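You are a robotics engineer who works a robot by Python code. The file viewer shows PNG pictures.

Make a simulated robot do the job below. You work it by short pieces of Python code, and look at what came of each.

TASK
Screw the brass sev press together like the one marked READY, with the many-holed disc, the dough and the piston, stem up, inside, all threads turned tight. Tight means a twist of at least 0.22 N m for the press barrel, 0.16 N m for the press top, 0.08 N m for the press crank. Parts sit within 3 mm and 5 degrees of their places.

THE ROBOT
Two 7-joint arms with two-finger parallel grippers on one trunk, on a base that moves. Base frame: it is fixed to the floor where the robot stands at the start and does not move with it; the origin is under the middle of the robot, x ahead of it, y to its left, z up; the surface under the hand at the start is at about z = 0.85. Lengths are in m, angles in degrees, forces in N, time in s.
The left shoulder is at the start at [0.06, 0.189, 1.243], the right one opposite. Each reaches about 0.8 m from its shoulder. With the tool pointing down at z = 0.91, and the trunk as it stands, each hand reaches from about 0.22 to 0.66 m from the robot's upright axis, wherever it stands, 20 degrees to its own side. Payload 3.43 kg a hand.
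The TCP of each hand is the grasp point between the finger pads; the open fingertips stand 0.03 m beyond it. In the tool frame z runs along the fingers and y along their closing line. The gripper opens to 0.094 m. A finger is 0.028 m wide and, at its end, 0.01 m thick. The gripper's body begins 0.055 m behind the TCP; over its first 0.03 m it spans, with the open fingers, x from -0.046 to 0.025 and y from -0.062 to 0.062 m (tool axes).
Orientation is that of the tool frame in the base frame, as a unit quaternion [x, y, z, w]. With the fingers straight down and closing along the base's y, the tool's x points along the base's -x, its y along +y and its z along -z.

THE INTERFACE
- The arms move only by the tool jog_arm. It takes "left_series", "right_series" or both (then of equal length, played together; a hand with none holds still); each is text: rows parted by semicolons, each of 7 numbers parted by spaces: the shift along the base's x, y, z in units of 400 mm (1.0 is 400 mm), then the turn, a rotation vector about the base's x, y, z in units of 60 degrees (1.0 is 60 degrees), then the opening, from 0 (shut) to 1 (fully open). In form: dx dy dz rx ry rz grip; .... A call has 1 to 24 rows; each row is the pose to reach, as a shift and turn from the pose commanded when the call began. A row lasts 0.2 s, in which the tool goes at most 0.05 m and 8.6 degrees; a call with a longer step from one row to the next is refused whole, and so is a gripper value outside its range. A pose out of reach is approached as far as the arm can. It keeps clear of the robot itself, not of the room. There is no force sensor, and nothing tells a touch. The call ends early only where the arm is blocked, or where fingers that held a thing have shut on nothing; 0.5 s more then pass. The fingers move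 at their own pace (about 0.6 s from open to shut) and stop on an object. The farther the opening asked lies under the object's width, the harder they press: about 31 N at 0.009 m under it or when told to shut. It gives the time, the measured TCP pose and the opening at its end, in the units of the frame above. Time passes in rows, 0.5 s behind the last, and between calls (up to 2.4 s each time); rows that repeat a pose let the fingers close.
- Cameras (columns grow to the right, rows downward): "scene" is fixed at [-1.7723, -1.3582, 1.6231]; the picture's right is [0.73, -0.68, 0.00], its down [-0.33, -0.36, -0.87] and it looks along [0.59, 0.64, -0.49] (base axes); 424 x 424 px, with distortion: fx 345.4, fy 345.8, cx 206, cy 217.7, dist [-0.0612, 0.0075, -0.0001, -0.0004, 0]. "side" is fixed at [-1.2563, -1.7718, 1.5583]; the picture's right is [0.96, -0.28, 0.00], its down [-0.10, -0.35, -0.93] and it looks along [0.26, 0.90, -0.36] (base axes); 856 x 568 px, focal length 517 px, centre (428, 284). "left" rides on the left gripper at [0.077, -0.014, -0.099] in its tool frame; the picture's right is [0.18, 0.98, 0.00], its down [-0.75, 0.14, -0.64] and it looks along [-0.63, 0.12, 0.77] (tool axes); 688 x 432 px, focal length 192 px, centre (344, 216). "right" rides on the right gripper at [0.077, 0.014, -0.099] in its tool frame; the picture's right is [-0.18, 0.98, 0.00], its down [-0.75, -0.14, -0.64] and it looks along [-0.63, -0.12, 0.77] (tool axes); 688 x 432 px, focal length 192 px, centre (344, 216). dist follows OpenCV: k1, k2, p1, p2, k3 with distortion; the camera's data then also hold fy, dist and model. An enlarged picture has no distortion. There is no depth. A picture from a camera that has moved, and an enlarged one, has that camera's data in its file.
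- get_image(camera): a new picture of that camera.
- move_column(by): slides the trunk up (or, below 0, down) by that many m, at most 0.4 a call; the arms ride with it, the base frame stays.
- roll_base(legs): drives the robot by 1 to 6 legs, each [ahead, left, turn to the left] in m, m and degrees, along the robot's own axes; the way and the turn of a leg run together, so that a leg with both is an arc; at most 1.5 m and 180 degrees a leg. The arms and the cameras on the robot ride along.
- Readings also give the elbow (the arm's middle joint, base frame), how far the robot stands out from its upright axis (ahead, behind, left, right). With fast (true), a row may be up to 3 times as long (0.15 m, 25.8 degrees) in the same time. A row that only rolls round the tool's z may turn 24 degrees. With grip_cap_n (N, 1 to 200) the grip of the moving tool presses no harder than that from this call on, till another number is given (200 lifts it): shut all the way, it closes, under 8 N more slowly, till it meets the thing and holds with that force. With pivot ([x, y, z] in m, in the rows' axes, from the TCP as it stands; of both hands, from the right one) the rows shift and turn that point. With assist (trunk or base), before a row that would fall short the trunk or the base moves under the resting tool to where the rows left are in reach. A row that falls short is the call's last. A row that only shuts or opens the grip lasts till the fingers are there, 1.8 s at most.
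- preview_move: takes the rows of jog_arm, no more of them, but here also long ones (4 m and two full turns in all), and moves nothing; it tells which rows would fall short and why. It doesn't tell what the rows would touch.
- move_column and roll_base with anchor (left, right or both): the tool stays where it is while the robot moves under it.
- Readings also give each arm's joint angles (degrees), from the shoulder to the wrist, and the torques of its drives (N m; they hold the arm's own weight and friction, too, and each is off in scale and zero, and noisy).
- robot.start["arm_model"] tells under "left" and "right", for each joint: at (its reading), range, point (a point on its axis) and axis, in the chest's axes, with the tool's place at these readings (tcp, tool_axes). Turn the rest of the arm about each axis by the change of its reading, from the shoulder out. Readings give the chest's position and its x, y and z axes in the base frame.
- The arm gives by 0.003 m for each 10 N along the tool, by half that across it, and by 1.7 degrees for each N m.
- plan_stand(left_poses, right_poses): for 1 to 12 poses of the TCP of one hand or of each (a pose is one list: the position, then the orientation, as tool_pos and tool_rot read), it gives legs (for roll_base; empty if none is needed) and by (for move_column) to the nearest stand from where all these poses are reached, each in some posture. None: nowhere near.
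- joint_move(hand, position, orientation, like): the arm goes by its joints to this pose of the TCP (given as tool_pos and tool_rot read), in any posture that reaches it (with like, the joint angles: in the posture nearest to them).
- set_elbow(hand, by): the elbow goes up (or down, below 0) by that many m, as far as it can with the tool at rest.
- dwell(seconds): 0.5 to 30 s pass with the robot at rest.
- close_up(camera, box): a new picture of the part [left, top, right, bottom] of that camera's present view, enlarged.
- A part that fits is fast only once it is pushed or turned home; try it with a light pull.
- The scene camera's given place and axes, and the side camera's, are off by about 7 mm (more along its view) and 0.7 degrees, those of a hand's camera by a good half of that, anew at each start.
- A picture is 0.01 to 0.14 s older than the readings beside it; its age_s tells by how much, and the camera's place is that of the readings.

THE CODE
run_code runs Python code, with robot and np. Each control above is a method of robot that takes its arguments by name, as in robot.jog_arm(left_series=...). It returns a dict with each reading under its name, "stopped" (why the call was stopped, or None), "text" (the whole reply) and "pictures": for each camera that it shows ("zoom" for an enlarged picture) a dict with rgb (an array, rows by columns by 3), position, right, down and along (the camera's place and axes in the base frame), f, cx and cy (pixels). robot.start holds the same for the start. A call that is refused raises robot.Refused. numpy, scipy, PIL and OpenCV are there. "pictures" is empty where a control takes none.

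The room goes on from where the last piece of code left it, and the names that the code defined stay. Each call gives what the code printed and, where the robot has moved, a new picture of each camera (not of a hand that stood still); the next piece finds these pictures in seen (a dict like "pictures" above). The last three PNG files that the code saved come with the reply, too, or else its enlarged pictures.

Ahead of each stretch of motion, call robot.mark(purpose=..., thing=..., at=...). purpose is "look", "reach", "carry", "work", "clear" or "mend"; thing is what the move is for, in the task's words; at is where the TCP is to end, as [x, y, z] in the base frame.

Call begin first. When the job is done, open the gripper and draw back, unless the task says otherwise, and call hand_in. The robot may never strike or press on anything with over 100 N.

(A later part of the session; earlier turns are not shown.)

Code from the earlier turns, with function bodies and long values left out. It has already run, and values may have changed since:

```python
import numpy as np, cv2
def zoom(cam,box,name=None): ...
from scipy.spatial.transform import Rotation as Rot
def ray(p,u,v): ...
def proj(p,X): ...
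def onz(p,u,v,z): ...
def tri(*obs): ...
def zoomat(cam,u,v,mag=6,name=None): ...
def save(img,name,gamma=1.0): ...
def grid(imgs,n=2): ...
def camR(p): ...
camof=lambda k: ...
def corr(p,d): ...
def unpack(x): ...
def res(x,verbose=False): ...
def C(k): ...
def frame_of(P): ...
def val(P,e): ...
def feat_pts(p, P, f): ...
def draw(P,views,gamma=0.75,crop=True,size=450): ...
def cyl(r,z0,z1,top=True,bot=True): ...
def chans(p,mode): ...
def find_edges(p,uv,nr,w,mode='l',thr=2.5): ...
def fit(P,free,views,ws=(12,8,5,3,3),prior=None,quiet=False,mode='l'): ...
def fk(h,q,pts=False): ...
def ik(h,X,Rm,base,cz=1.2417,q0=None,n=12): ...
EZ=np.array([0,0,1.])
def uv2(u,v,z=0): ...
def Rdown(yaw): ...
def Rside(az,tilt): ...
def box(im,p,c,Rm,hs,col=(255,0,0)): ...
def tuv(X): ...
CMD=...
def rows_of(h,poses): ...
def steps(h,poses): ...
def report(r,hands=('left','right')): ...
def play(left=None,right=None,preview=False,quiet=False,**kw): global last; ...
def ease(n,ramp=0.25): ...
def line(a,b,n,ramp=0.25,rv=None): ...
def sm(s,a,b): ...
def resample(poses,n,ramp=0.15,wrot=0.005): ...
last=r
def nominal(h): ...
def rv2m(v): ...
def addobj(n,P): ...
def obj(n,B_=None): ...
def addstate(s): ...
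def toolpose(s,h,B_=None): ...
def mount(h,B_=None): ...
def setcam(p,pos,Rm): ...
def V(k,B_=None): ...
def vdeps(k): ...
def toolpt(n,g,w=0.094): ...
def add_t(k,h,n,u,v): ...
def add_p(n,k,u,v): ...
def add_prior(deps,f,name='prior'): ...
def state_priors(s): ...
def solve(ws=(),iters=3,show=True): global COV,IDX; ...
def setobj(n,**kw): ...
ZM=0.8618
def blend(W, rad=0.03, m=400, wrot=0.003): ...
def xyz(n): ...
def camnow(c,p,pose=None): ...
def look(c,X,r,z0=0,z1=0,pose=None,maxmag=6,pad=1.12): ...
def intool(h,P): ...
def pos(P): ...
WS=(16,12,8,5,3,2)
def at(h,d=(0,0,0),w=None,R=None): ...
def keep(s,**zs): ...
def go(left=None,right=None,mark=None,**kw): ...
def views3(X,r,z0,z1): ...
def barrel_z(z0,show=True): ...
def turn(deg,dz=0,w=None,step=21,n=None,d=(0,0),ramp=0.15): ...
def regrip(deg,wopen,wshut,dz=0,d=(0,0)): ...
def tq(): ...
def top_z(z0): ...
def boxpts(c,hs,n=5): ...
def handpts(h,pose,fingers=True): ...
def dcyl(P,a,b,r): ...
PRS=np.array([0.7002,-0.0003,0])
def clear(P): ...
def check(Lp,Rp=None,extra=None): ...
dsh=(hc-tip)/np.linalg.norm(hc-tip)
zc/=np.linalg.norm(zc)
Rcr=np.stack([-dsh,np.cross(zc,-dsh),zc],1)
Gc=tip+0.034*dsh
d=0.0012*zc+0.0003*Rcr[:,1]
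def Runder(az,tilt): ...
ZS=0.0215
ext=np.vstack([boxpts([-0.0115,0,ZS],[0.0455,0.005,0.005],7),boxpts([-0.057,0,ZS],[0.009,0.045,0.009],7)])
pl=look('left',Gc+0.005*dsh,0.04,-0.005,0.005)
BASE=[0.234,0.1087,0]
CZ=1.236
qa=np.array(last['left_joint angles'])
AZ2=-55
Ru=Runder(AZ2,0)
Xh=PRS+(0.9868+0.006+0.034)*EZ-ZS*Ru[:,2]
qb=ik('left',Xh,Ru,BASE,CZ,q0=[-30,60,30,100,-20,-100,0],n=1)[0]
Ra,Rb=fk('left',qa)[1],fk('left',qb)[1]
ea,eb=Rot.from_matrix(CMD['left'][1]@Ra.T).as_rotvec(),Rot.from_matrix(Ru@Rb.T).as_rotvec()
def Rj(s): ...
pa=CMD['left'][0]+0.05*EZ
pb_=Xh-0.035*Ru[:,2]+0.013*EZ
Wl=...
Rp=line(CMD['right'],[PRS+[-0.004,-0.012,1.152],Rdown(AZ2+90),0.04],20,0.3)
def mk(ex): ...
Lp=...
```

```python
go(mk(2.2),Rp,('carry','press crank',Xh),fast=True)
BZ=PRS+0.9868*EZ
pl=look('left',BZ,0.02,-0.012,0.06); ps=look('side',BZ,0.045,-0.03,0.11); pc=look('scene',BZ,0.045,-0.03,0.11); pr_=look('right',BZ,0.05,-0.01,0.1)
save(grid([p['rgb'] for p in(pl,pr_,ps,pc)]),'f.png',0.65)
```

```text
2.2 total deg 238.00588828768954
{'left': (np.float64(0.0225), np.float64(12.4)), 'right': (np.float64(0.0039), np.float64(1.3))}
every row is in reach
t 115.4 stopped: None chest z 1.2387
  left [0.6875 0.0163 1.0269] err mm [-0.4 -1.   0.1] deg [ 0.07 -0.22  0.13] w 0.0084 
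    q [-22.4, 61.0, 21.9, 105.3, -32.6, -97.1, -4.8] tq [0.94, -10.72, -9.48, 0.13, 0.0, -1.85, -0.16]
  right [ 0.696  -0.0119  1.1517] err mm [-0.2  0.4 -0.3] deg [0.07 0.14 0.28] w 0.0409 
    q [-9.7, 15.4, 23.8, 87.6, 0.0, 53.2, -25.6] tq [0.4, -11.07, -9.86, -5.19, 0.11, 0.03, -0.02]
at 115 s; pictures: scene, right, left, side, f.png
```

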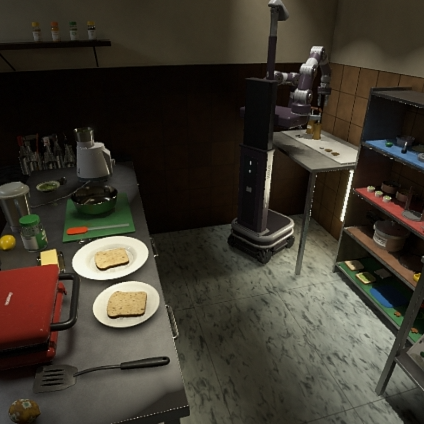

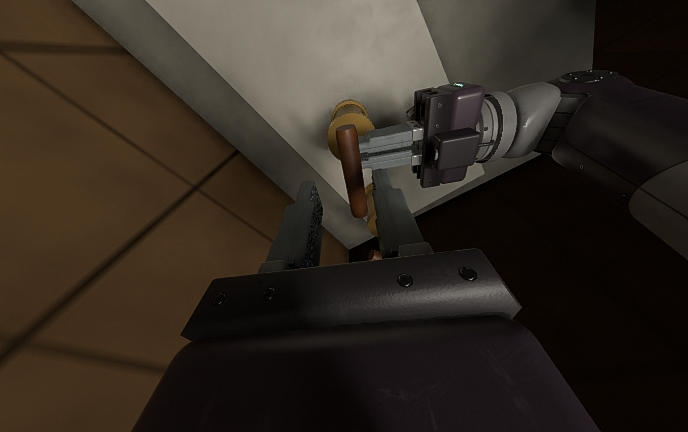

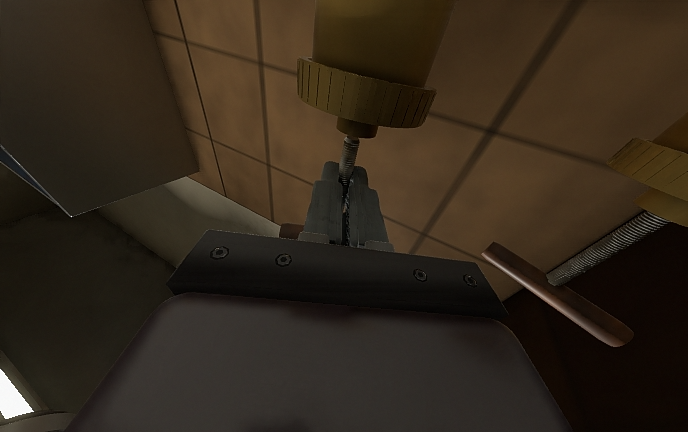

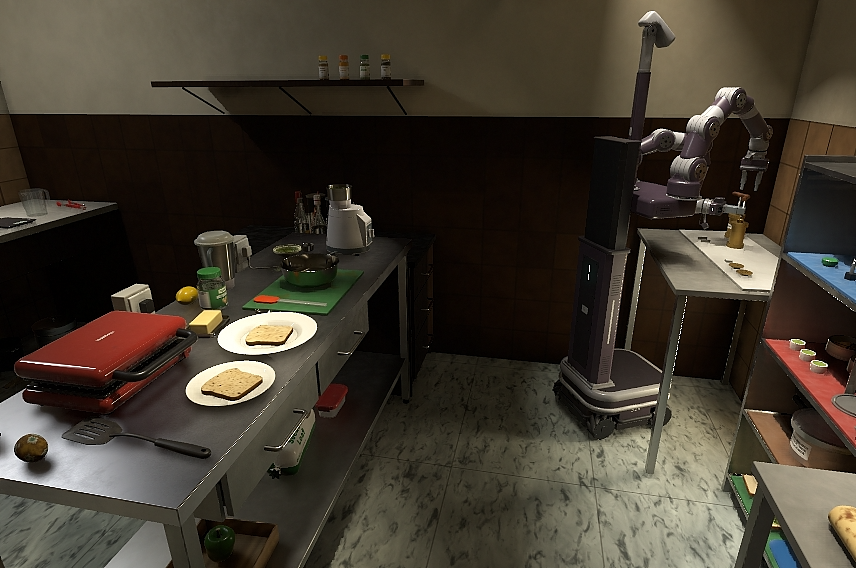

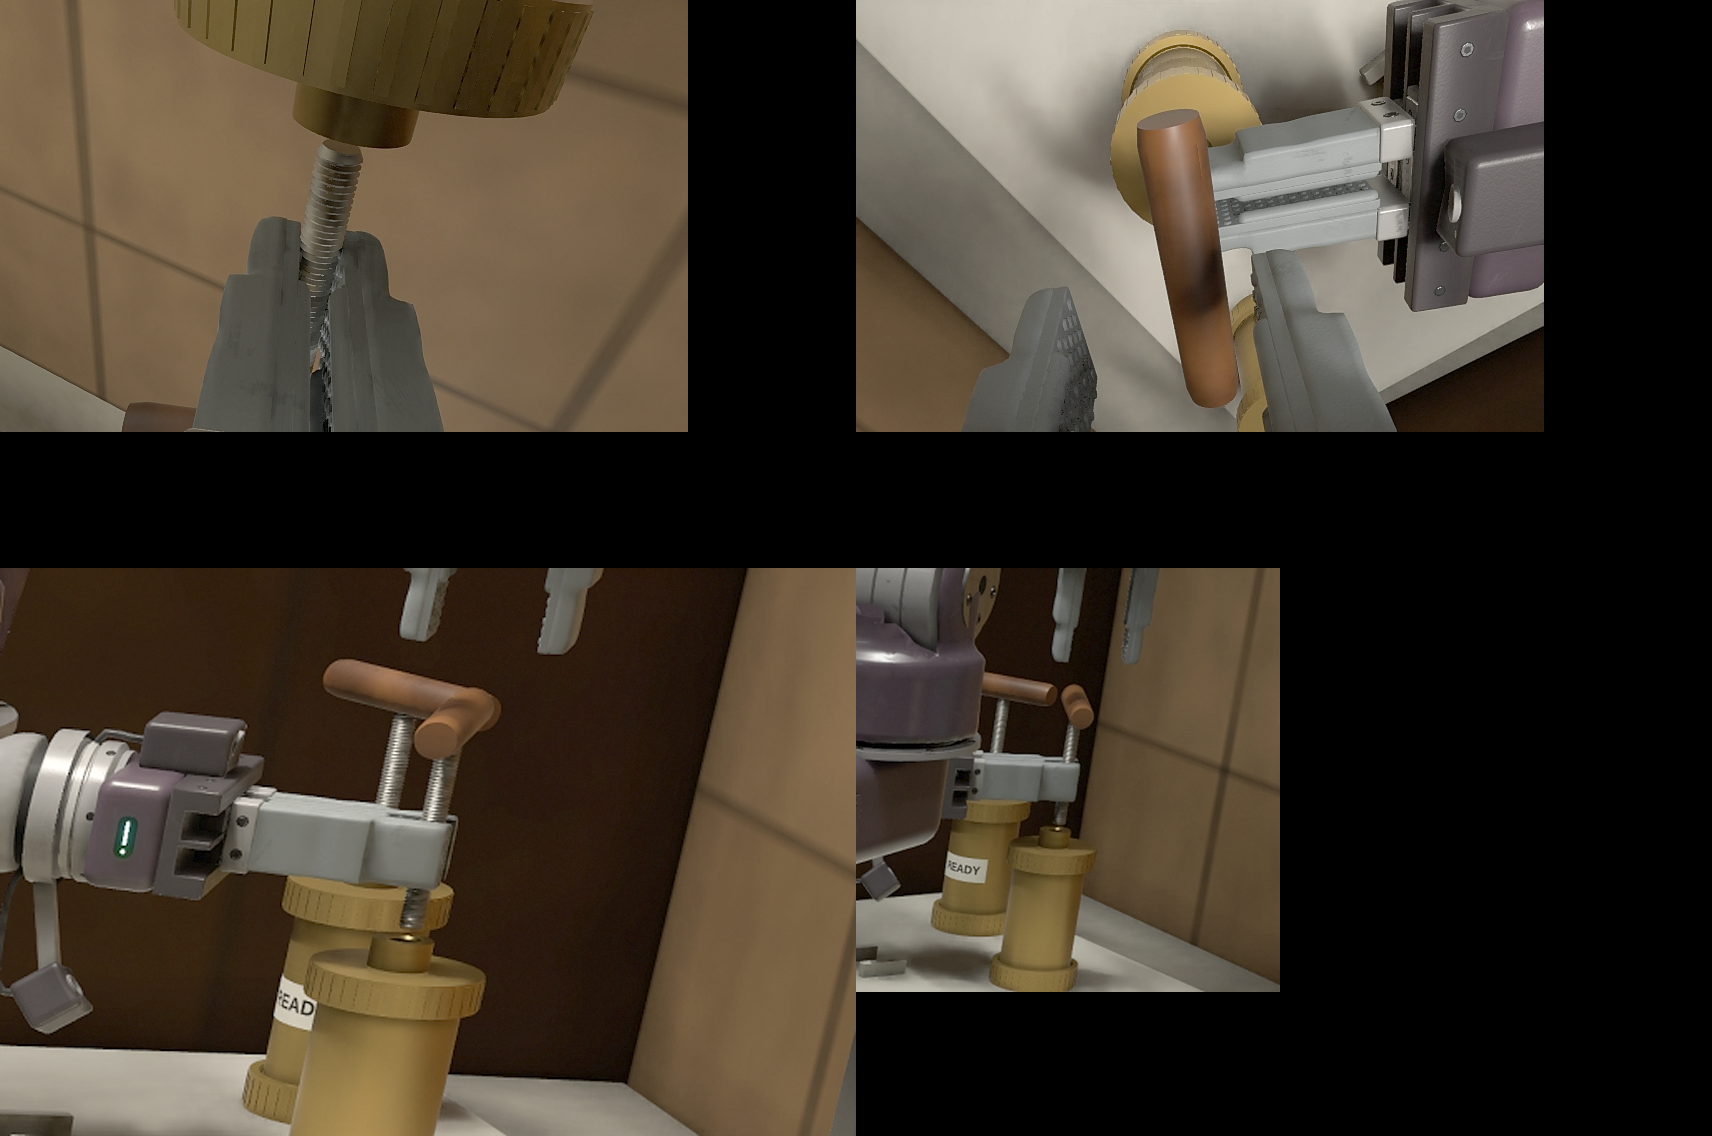

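```python
TOPN=dict(obj('top'),x=PRS[0],y=PRS[1],z=0.9738)
def register(p,fs,free=('x','y','z'),ws=(14,10,7,5,3,2),P0=None):
    P=fit(P0 or TOPN,list(free),[(p,fs)],ws=ws,prior={k:(TOPN[k],0.002) for k in free}); q=dict(p); q['position']=p['position']-(pos(P)-pos(TOPN)); return q
fL=[('c','R',0,-80,80,'l'),('c','rb','hb',-80,80,'l'),('s','rb',0.008,'hb',1,'l'),('s','rb',0.008,'hb',-1,'l')]
fS=[('c','R','-h',-70,70,'l'),('c','R',0,-80,130,'l'),('c','rb','hb',-90,90,'l'),('c','rb',0,-80,80,'l'),('s','R','-h',0,1,'l'),('s',0.028,-0.06,-0.02,1,'l')]
ps=look('side',BZ,0.03,-0.035,0.09)
ql,qs,qc=register(pl,fL,ws=(20,14,10,7,5,3,2)),register(ps,fS,ws=(8,5,3,2)),register(pc,fS,ws=(4,3,2))
FK=[('s','r',0.003,0.016,1,'l'),('s','r',0.003,0.016,-1,'l')]; FK2=[('s','r',0.054,0.072,1,'l'),('s','r',0.054,0.072,-1,'l')]
v=[(ql,[('s','r',0.003,0.02,1,'l'),('s','r',0.003,0.02,-1,'l'),('c',0.0038,0,-70,70,'l')]),(qs,FK+FK2+[('c',0.0038,0,-60,60,'l')]),(qc,FK+FK2)]
g0=BZ+0.006*EZ+0.003*Ru[:,2]-0.0015*Ru[:,1]
Pk=fit(dict(x=g0[0],y=g0[1],z=g0[2],ax=0.,ay=0.,r=0.0048),['x','y','z','ax','ay','r'],v,ws=(8,6,4,3,2))
o,Rk=frame_of(Pk); print('tip - hole',(o-BZ)*1000,'in tool axes',Ru.T@(o-BZ)*1000,'axis',Rk[:,2],np.degrees(Ru.T@Rk[:,2]))
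save(grid(draw(TOPN,[(ql,fL),(qs,fS),(qc,fS)],gamma=0.6)+draw(Pk,v,gamma=0.6),3),'f.png')
```

```text
x=0.7005(0.2) y=0.0009(0.2) z=0.9739(0.1) n 97 med 0.24
x=0.6986(2.2) y=-0.0007(2.0) z=0.9740(0.7) n 156 med 0.29
x=0.6998(2.0) y=0.0005(1.1) z=0.9738(0.5) n 148 med 0.25
x=0.7005(0.1) y=-0.0023(0.1) z=0.9920(0.1) ax=0.0004(4.3) ay=-0.0032(5.0) r=0.0048(0.0) n 179 med 0.23
tip - hole [ 0.3124 -1.9757  5.2062] in tool axes [-5.2062 -0.8773  1.7976] axis [-0.0032 -0.0004  1.    ] [-57.2955  -0.1601  -0.087 ]
at 115 s; pictures: f.png
```

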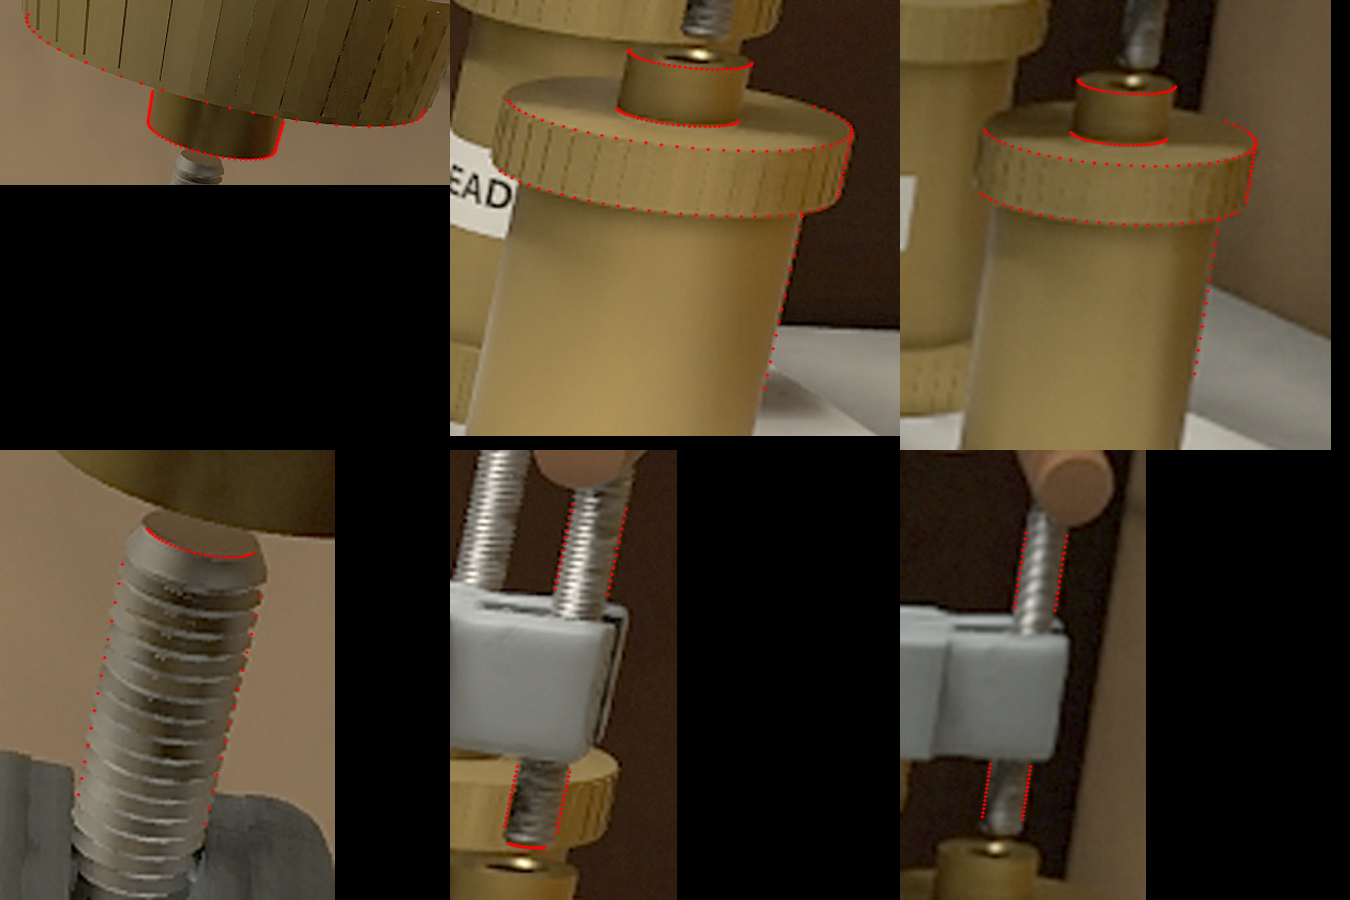

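```python
a=at('left',[-0.0003,0.0021,-0.002]); b=at('left',[-0.0003,0.0020,-0.0112])
Lp=[a,at('left',[-0.0003,0.0021,-0.003])]; Lp+=line(Lp[-1],b,6,0.4)
tg=np.array([0.7002,0.0,1.091])
Rp=resample(blend([CMD['right'],[tg+0.035*EZ,Rdown(35),0.038],[tg,Rdown(35),0.036]],0.015),9,0.4)
go(Lp,Rp,('carry','press crank',b[0]))
def crank_meas(z0,left=True):
    ps=look('side',BZ,0.03,-0.035,0.1); pc=look('scene',BZ,0.045,-0.03,0.11)
    return register(ps,fS,ws=(8,5,3,2)),register(pc,fS,ws=(4,3,2))
qs,qc=crank_meas(0); pl=look('left',BZ,0.02,-0.012,0.06); ql=register(pl,fL,ws=(20,14,10,7,5,3,2)); pr_=look('right',PRS+1.072*EZ,0.05,-0.01,0.01)
save(grid([p['rgb'] for p in(pl,pr_,qs,qc)]),'f.png',0.65)
```

```text
{'left': (np.float64(0.0029), np.float64(0.0)), 'right': (np.float64(0.0104), np.float64(0.0))}
every row is in reach
t 117.7 stopped: None chest z 1.2376
  left [0.6869 0.0194 1.0186] err mm [-0.7  0.1  3. ] deg [-0.04 -0.25  0.17] w 0.0084 
    q [-22.0, 62.6, 22.1, 103.9, -33.1, -97.5, -4.9] tq [0.29, -7.64, -5.14, 1.24, 0.03, 0.83, -0.2]
  right [0.699  0.0005 1.0909] err mm [-1.2  0.5 -0.1] deg [-0.    0.    0.17] w 0.0352 
    q [-11.3, 21.1, 27.6, 86.7, 0.0, 44.6, -24.0] tq [0.24, -12.49, -10.07, -4.76, 0.09, 0.05, -0.01]
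x=0.6983(2.4) y=-0.0008(2.1) z=0.9742(0.7) n 167 med 0.25
x=0.6999(1.9) y=0.0004(1.0) z=0.9738(0.5) n 162 med 0.25
x=0.7004(0.2) y=0.0009(0.2) z=0.9710(0.1) n 89 med 0.25
at 118 s; pictures: scene, right, left, side, f.png
```

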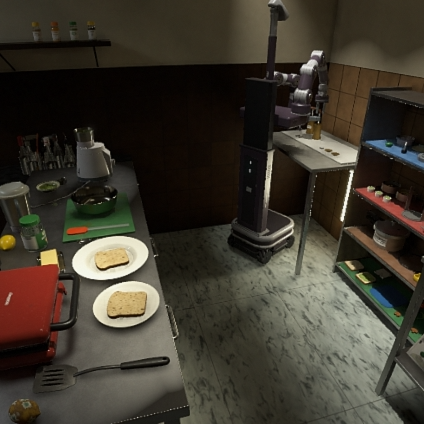

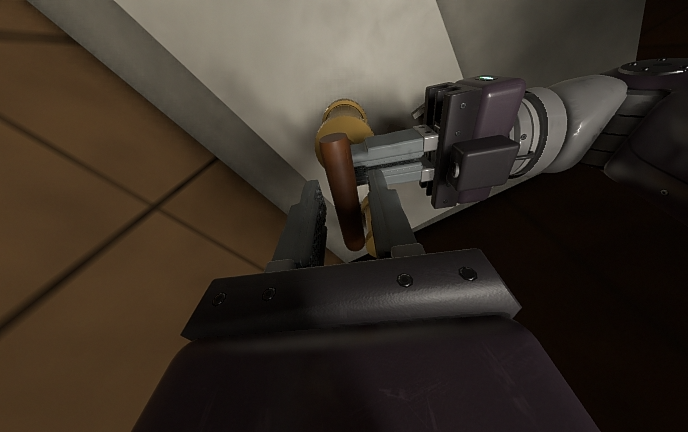

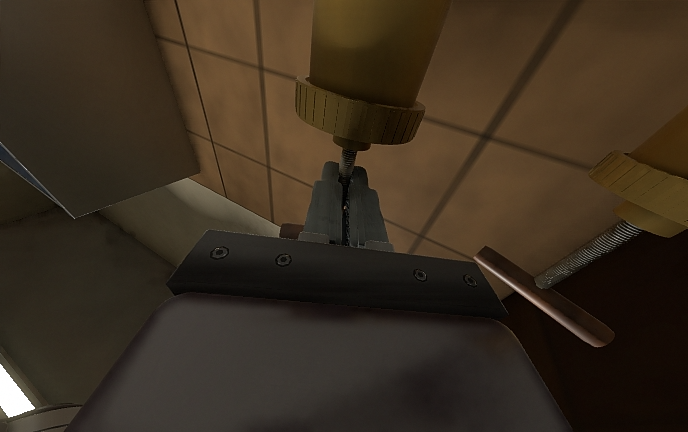

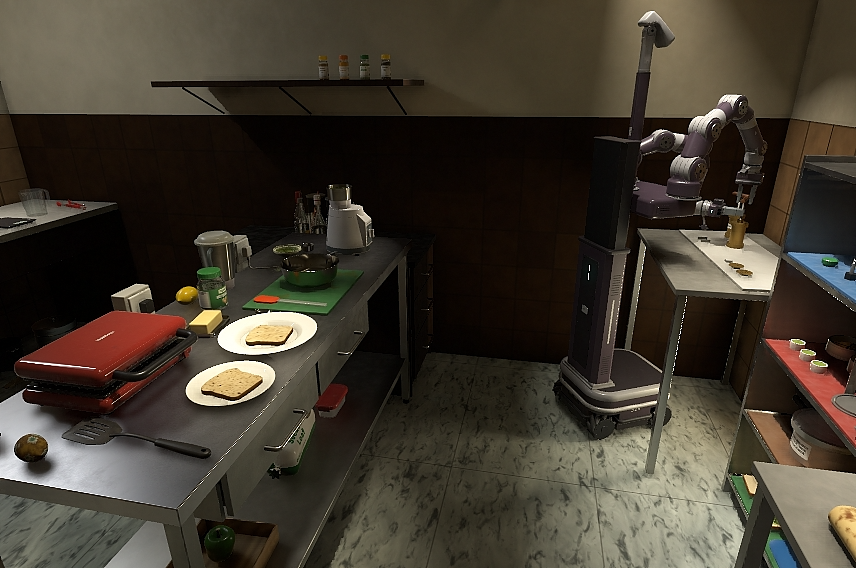

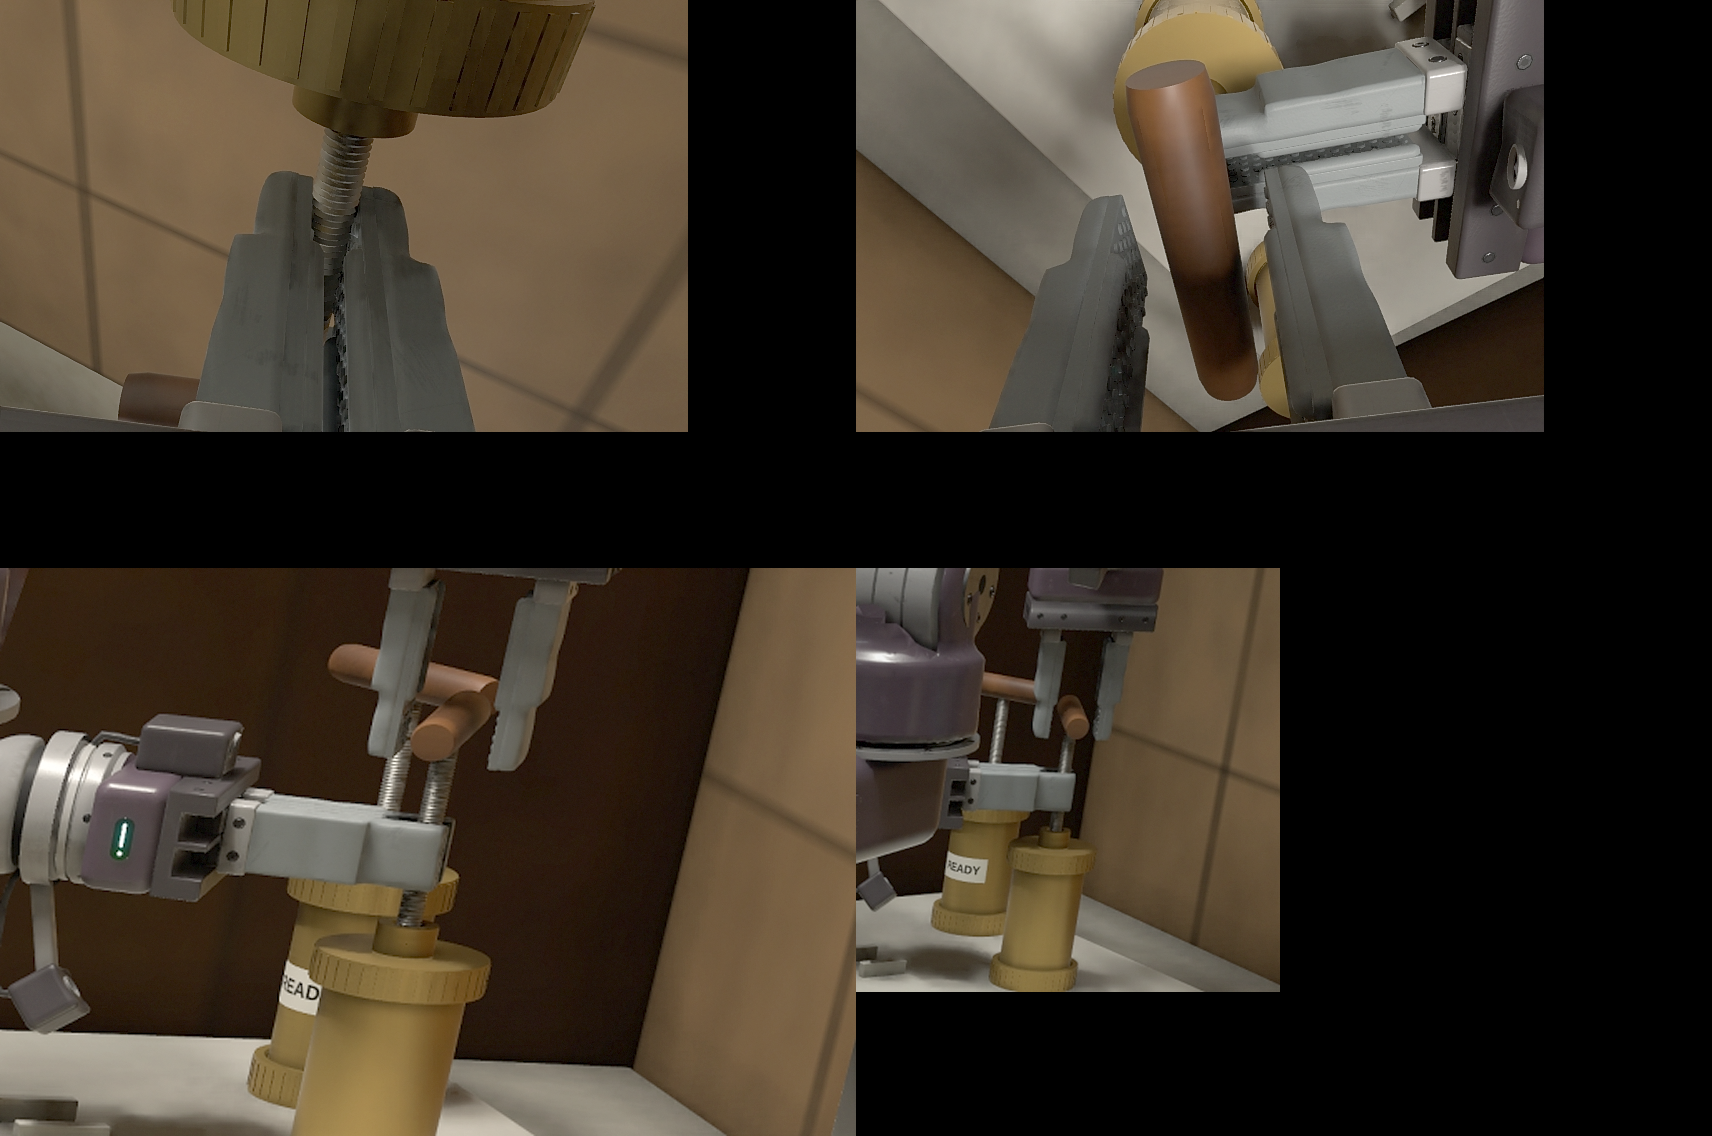

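```python
FKa=[('s','r',0.006,0.016,1,'l'),('s','r',0.006,0.016,-1,'l')]
v=[(ql,[('s','r',0.011,0.021,1,'l'),('s','r',0.011,0.021,-1,'l')]),(qs,FKa+FK2),(qc,FKa+FK2)]
Pk=fit(dict(x=BZ[0],y=BZ[1],z=BZ[2]-0.003,ax=0.,ay=0.,r=0.0048),['x','y','ax','ay'],v,ws=(6,4,3,2),prior={'ax':(0,0.005),'ay':(0,0.005)})
o,Rk=frame_of(Pk); print('tip - hole',(o-BZ)*1000,np.degrees(Rk[:2,2]))
def handle_fit(views,c0,yaw,free,ws=(8,6,4,3,2),prior=None):
    d=np.array([-np.cos(np.radians(yaw)),-np.sin(np.radians(yaw)),0]); R0=np.stack([EZ,np.cross(d,EZ),d],1)
    return fit(dict(x=c0[0],y=c0[1],z=c0[2],ax=0.,ay=0.,r=0.009,re=0.0078,L=0.045,R0=R0),free,views,ws=ws,prior=prior)
FH=[('s','r',-0.04,0.04,1,'l'),('s','r',-0.04,0.04,-1,'l'),('c','re','L',-180,175,'l')]
v2=[(qs,FH[2:]+[('s','r',0.01,0.04,1,'l'),('s','r',0.01,0.04,-1,'l')]),(qc,FH),(pr_,FH)]
Ph=handle_fit(v2,PRS+1.0748*EZ,35,['x','y','z','ax','r','re']); print('all: handle above board',(Ph['z']-ZM)*1000)
Ph2=fit(Ph,['x','y','ax'],v2[2:],ws=(5,3,2)); print('in right tool',intool('right',Ph2),'yaw',np.degrees(Ph2['ax']))
pq=look('right',TOPN['z']*EZ+PRS,0.04,-0.02,0.013); Pt=fit(TOPN,['x','y'],[(pq,[('c','R',0,-150,60,'l'),('c','R',0,-60,150,'l')])],ws=(8,5,3,2)); print('top in right tool',intool('right',Pt))
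save(grid(draw(Pk,v,gamma=0.6)+draw(Ph,v2,gamma=0.6)+draw(Pt,[(pq,[('c','R',0,-180,175,'l')])]),4),'f.png')
```

```text
x=0.7001(0.1) y=-0.0001(0.1) ax=-0.0002(3.4) ay=0.0000(3.8) n 139 med 0.23
tip - hole [-0.1057  0.1904 -3.    ] [0.001  0.0091]
x=0.7002(0.0) y=0.0005(0.1) z=1.0753(0.1) ax=-0.0037(1.6) r=0.0090(0.1) re=0.0080(0.1) n 288 med 0.42
all: handle above board 213.4522714760124
x=0.7001(0.0) y=0.0006(0.0) ax=-0.0052(1.5) n 101 med 0.25
in right tool [-0.2689  0.5495 15.7477] yaw -0.2985625322093952
x=0.7001(0.1) y=-0.0001(0.1) n 51 med 0.38
top in right tool [  0.1363  -0.043  117.2   ]
at 118 s; pictures: f.png
```

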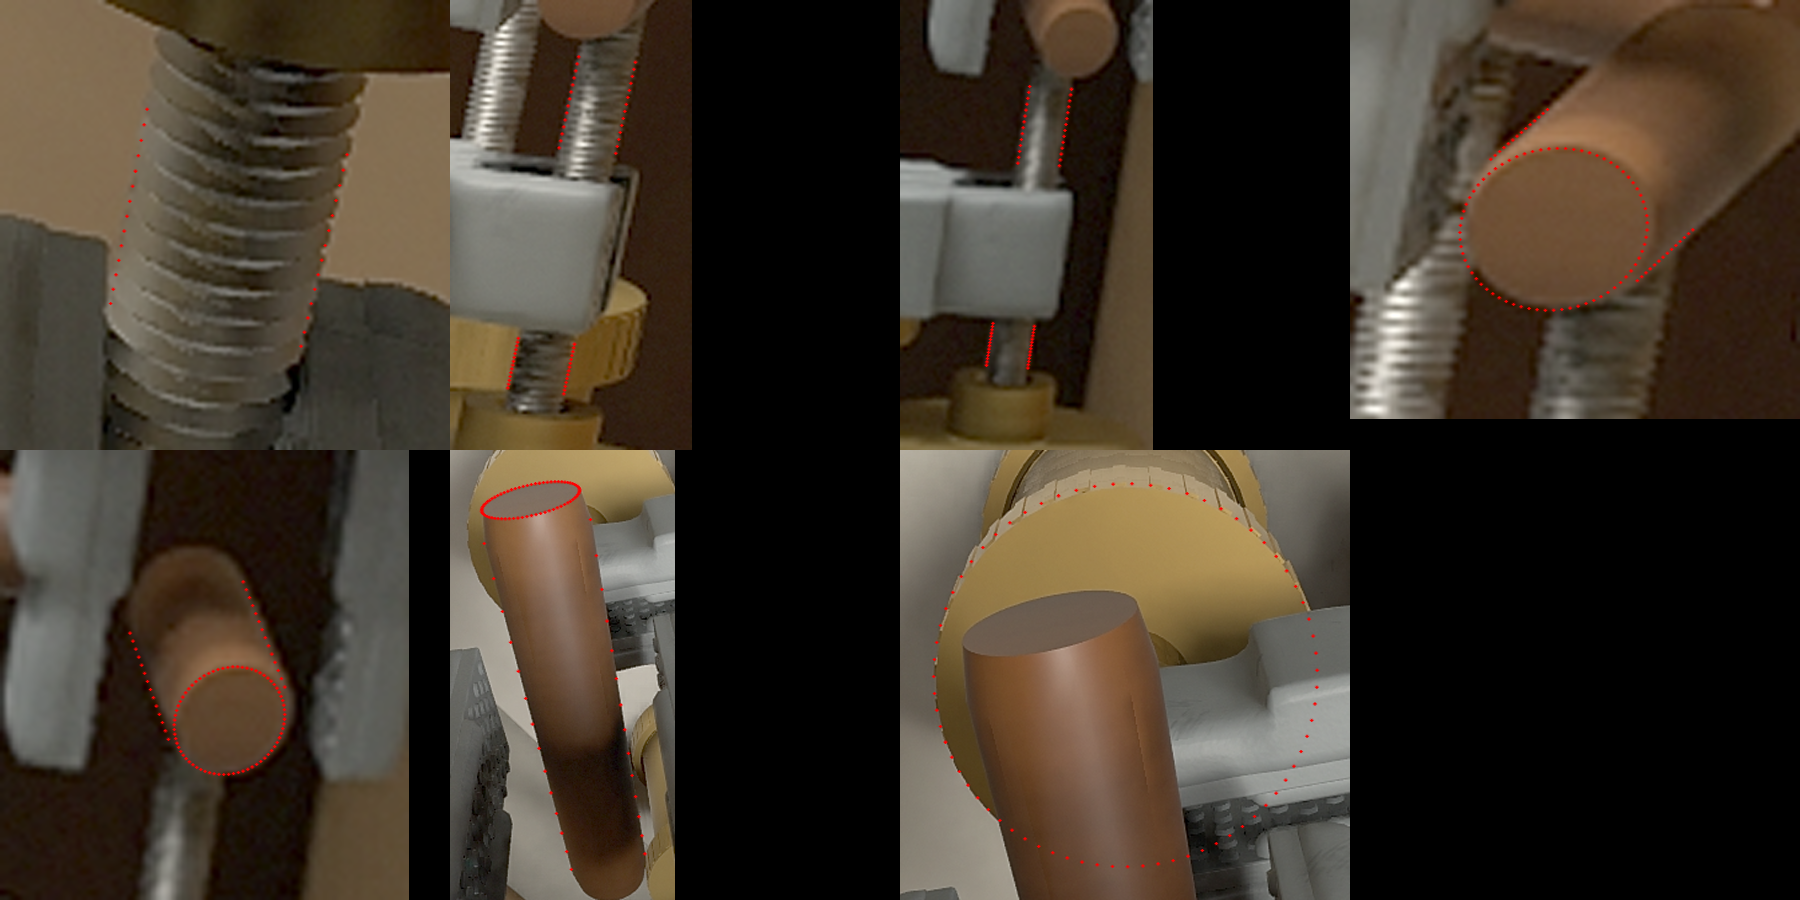

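```python
d=[-0.0001,0.0003,0]; WK=0.0122
go([at('left',[0,0,0.0015]),at('left',[0,0,0.002])],[at('right',d,0.027),at('right',d,0.02),at('right',d,WK),at('right',d,WK)],('reach','press crank'))
assert 0.015<last['right_width']<0.02
R2=Runder(AZ2,15); X2=PRS+[0.0003,0.0009,0.9665]-0.018*R2[:,2]
o=at('left',w=0.04)
Lp=[o]+resample(blend([o,[o[0]-0.014*EZ,Runder(AZ2,5),0.086],[X2,R2,0.084]],0.01),9,0.4)
check(Lp[-4:])
go(Lp,None,('reach','press top',X2))
pl=look('left',TOPN['z']*EZ+PRS,0.04,-0.03,0.005); fL2=[('c','R',0,-60,60,'l'),('c','R','-h',-70,70,'l'),('s',0.028,-0.04,-0.022,1,'l'),('s',0.028,-0.04,-0.022,-1,'l')]
Pt=fit(dict(TOPN,x=0.7005,y=0.0006),['x','y','z'],[(pl,fL2)],ws=WS,prior={'z':(0.9738,0.001)}); print(intool('left',Pt))
qs=look('side',BZ,0.03,-0.1,0.1)
save(grid(draw(Pt,[(pl,fL2)],crop=False,size=688,gamma=0.55)+[qs['rgb']]),'f.png')
```

```text
{'left': (np.float64(0.0015), np.float64(0.0)), 'right': (np.float64(0.0003), np.float64(0.0))}
every row is in reach
t 118.6 stopped: None chest z 1.2383
  left [0.6869 0.0193 1.0186] err mm [-0.7 -0.   1. ] deg [-0.04 -0.25  0.17] w 0.0084 
    q [-22.1, 62.5, 22.2, 104.0, -33.0, -97.6, -5.0] tq [0.54, -9.58, -7.36, 0.87, -0.01, -0.79, -0.16]
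  right [0.6985 0.0005 1.091 ] err mm [-1.6  0.2  0. ] deg [-0.    0.    0.17] w 0.0174 
    q [-11.3, 20.8, 27.7, 87.0, 0.1, 44.5, -24.0] tq [0.63, -12.27, -9.64, -4.68, -0.02, 0.05, -0.08]
0 {'press': 7, 'ready': 77, 'crank': 20, 'mat': 44, 'wall': 138, 'other': 53}
1 {'press': 7, 'ready': 77, 'crank': 18, 'mat': 42, 'wall': 139, 'other': 53}
2 {'press': 7, 'ready': 77, 'crank': 17, 'mat': 41, 'wall': 140, 'other': 53}
3 {'press': 7, 'ready': 77, 'crank': 17, 'mat': 40, 'wall': 141, 'other': 53}
{'left': (np.float64(0.008), np.float64(2.5))}
every row is in reach
t 121.2 stopped: None chest z 1.2383
  left [0.6894 0.015  0.9703] err mm [-1.1  0.2 -0.9] deg [ 0.03 -0.26 -0.03] w 0.0854 
    q [-23.1, 62.4, 20.5, 103.9, -31.0, -81.0, -4.0] tq [1.15, -10.55, -9.24, -0.36, 0.03, -1.57, -0.1]
  right [0.6986 0.0004 1.0911] err mm [-1.5  0.1  0.1] deg [0.11 0.03 0.17] w 0.0174 
    q [-11.3, 20.8, 27.7, 87.0, 0.1, 44.6, -24.0] tq [0.77, -12.14, -9.84, -4.87, -0.17, 0.09, 0.0]
x=0.7005(0.1) y=0.0003(0.1) z=0.9743(0.1) n 79 med 0.27
[-7.6115 -0.1628 16.2191]
at 121 s; pictures: scene, right, left, side, f.png
```

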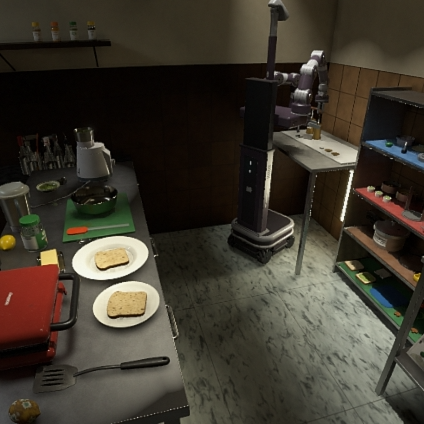

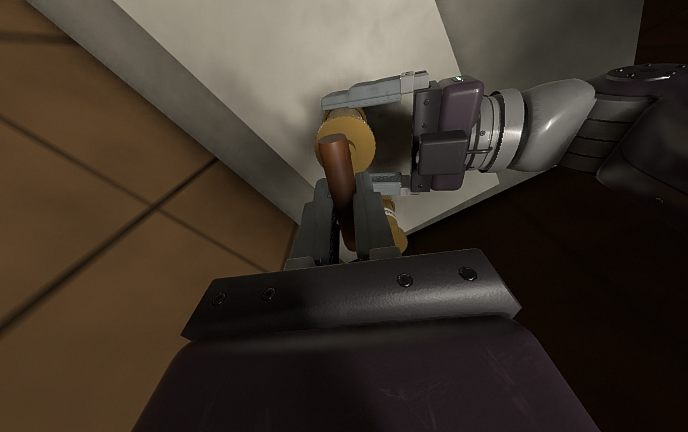

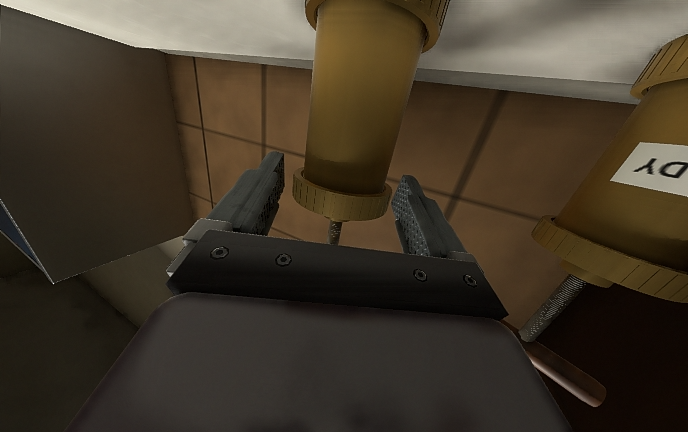

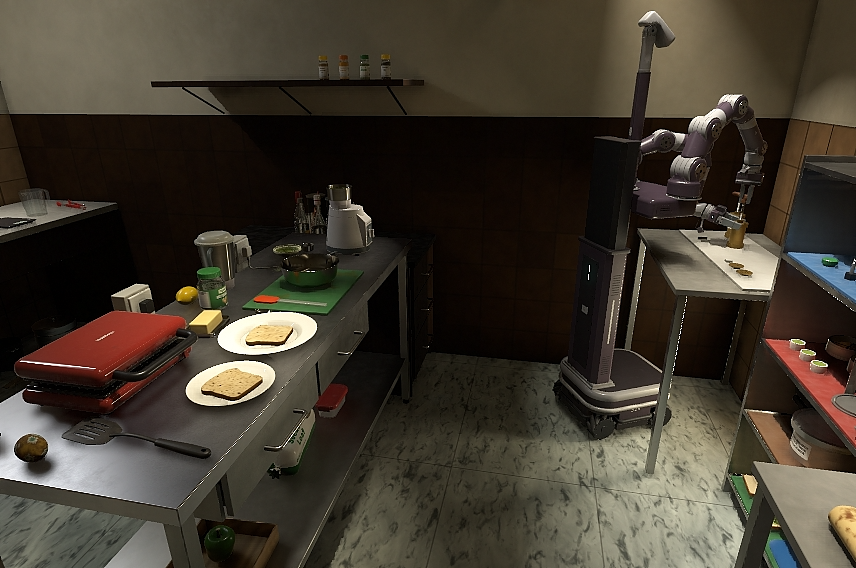

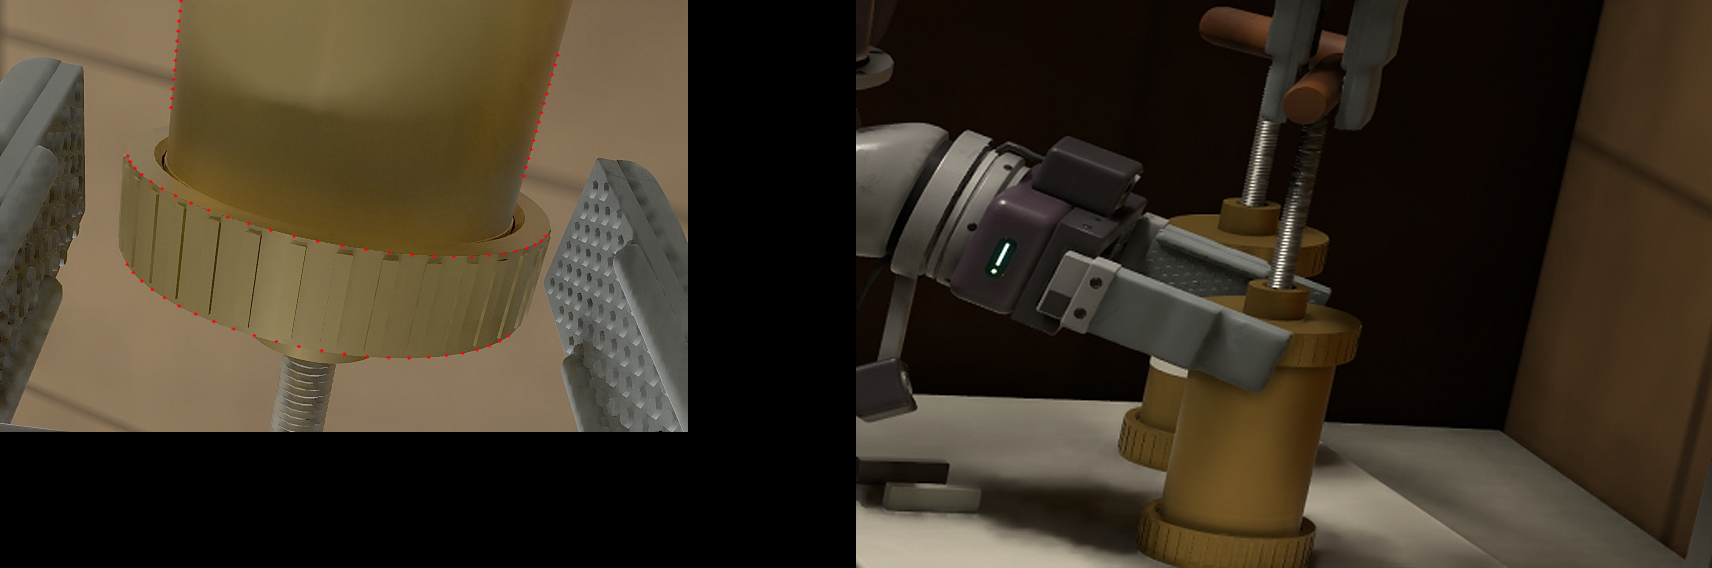

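```python
d=[-0.0001,-0.0001,0]
play([at('left',d,0.076),at('left',d,0.069),at('left',d,0.060),at('left',d,0.060)],None,quiet=True)
a=at('right',[0,0,-0.001]); T=line(a,[a[0]+[0,-0.0002,-0.0018],None,WK],12,0.2,rv=np.radians([0,0,-180]))
go(None,[a]+T,('work','press crank'))
def handle_z(z0,yaw,free=('z','ax')):
    ps=look('side',PRS+z0*EZ,0.045,-0.02,0.02); pc=look('scene',PRS+z0*EZ,0.045,-0.02,0.02)
    ps['position']=qs0; pc['position']=qc0
    v=[(ps,FH[2:]+[('s','r',0.02,0.04,1,'l'),('s','r',0.02,0.04,-1,'l')]),(pc,FH[2:]+[('s','r',0.02,0.04,1,'l'),('s','r',0.02,0.04,-1,'l')])]
    P=handle_fit(v,np.array([0.7002,0.0001,z0]),yaw,list(free),ws=(10,8,6,4,3,2))
    print('handle above board %.1f (READY 202.6), yaw %.1f'%((P['z']-ZM)*1000,yaw+np.degrees(P['ax'])))
    save(grid(draw(P,v,crop=False,size=600,gamma=0.6)+[look('side',BZ,0.03,-0.1,0.1)['rgb']]),'f.png'); return P
qs0=v2[0][0]['position']; qc0=v2[1][0]['position']
handle_z(1.0735,35);
```

```text
{'right': (np.float64(0.001), np.float64(17.9))}
every row is in reach
t 125.8 stopped: None chest z 1.2383
  left [0.6894 0.0146 0.9707] err mm [-1.  -0.1 -0.5] deg [ 0.14 -0.24  0.08] w 0.0672 
    q [-23.2, 62.2, 20.5, 103.9, -30.8, -80.7, -3.8] tq [0.81, -10.3, -8.43, 0.0, -0.3, -1.9, -0.06]
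  right [0.7011 0.0005 1.0893] err mm [1.  0.4 1.1] deg [0.18 0.18 0.02] w 0.0174 
    q [-11.3, 21.1, 27.7, 86.9, 0.1, 44.4, 156.1] tq [1.24, -10.5, -8.17, -4.09, -0.26, -0.37, 0.02]
z=1.0738(0.1) ax=0.0222(2.0) n 187 med 0.41
handle above board 212.0 (READY 202.6), yaw 36.3
at 126 s; pictures: scene, right, left, side, f.png
```

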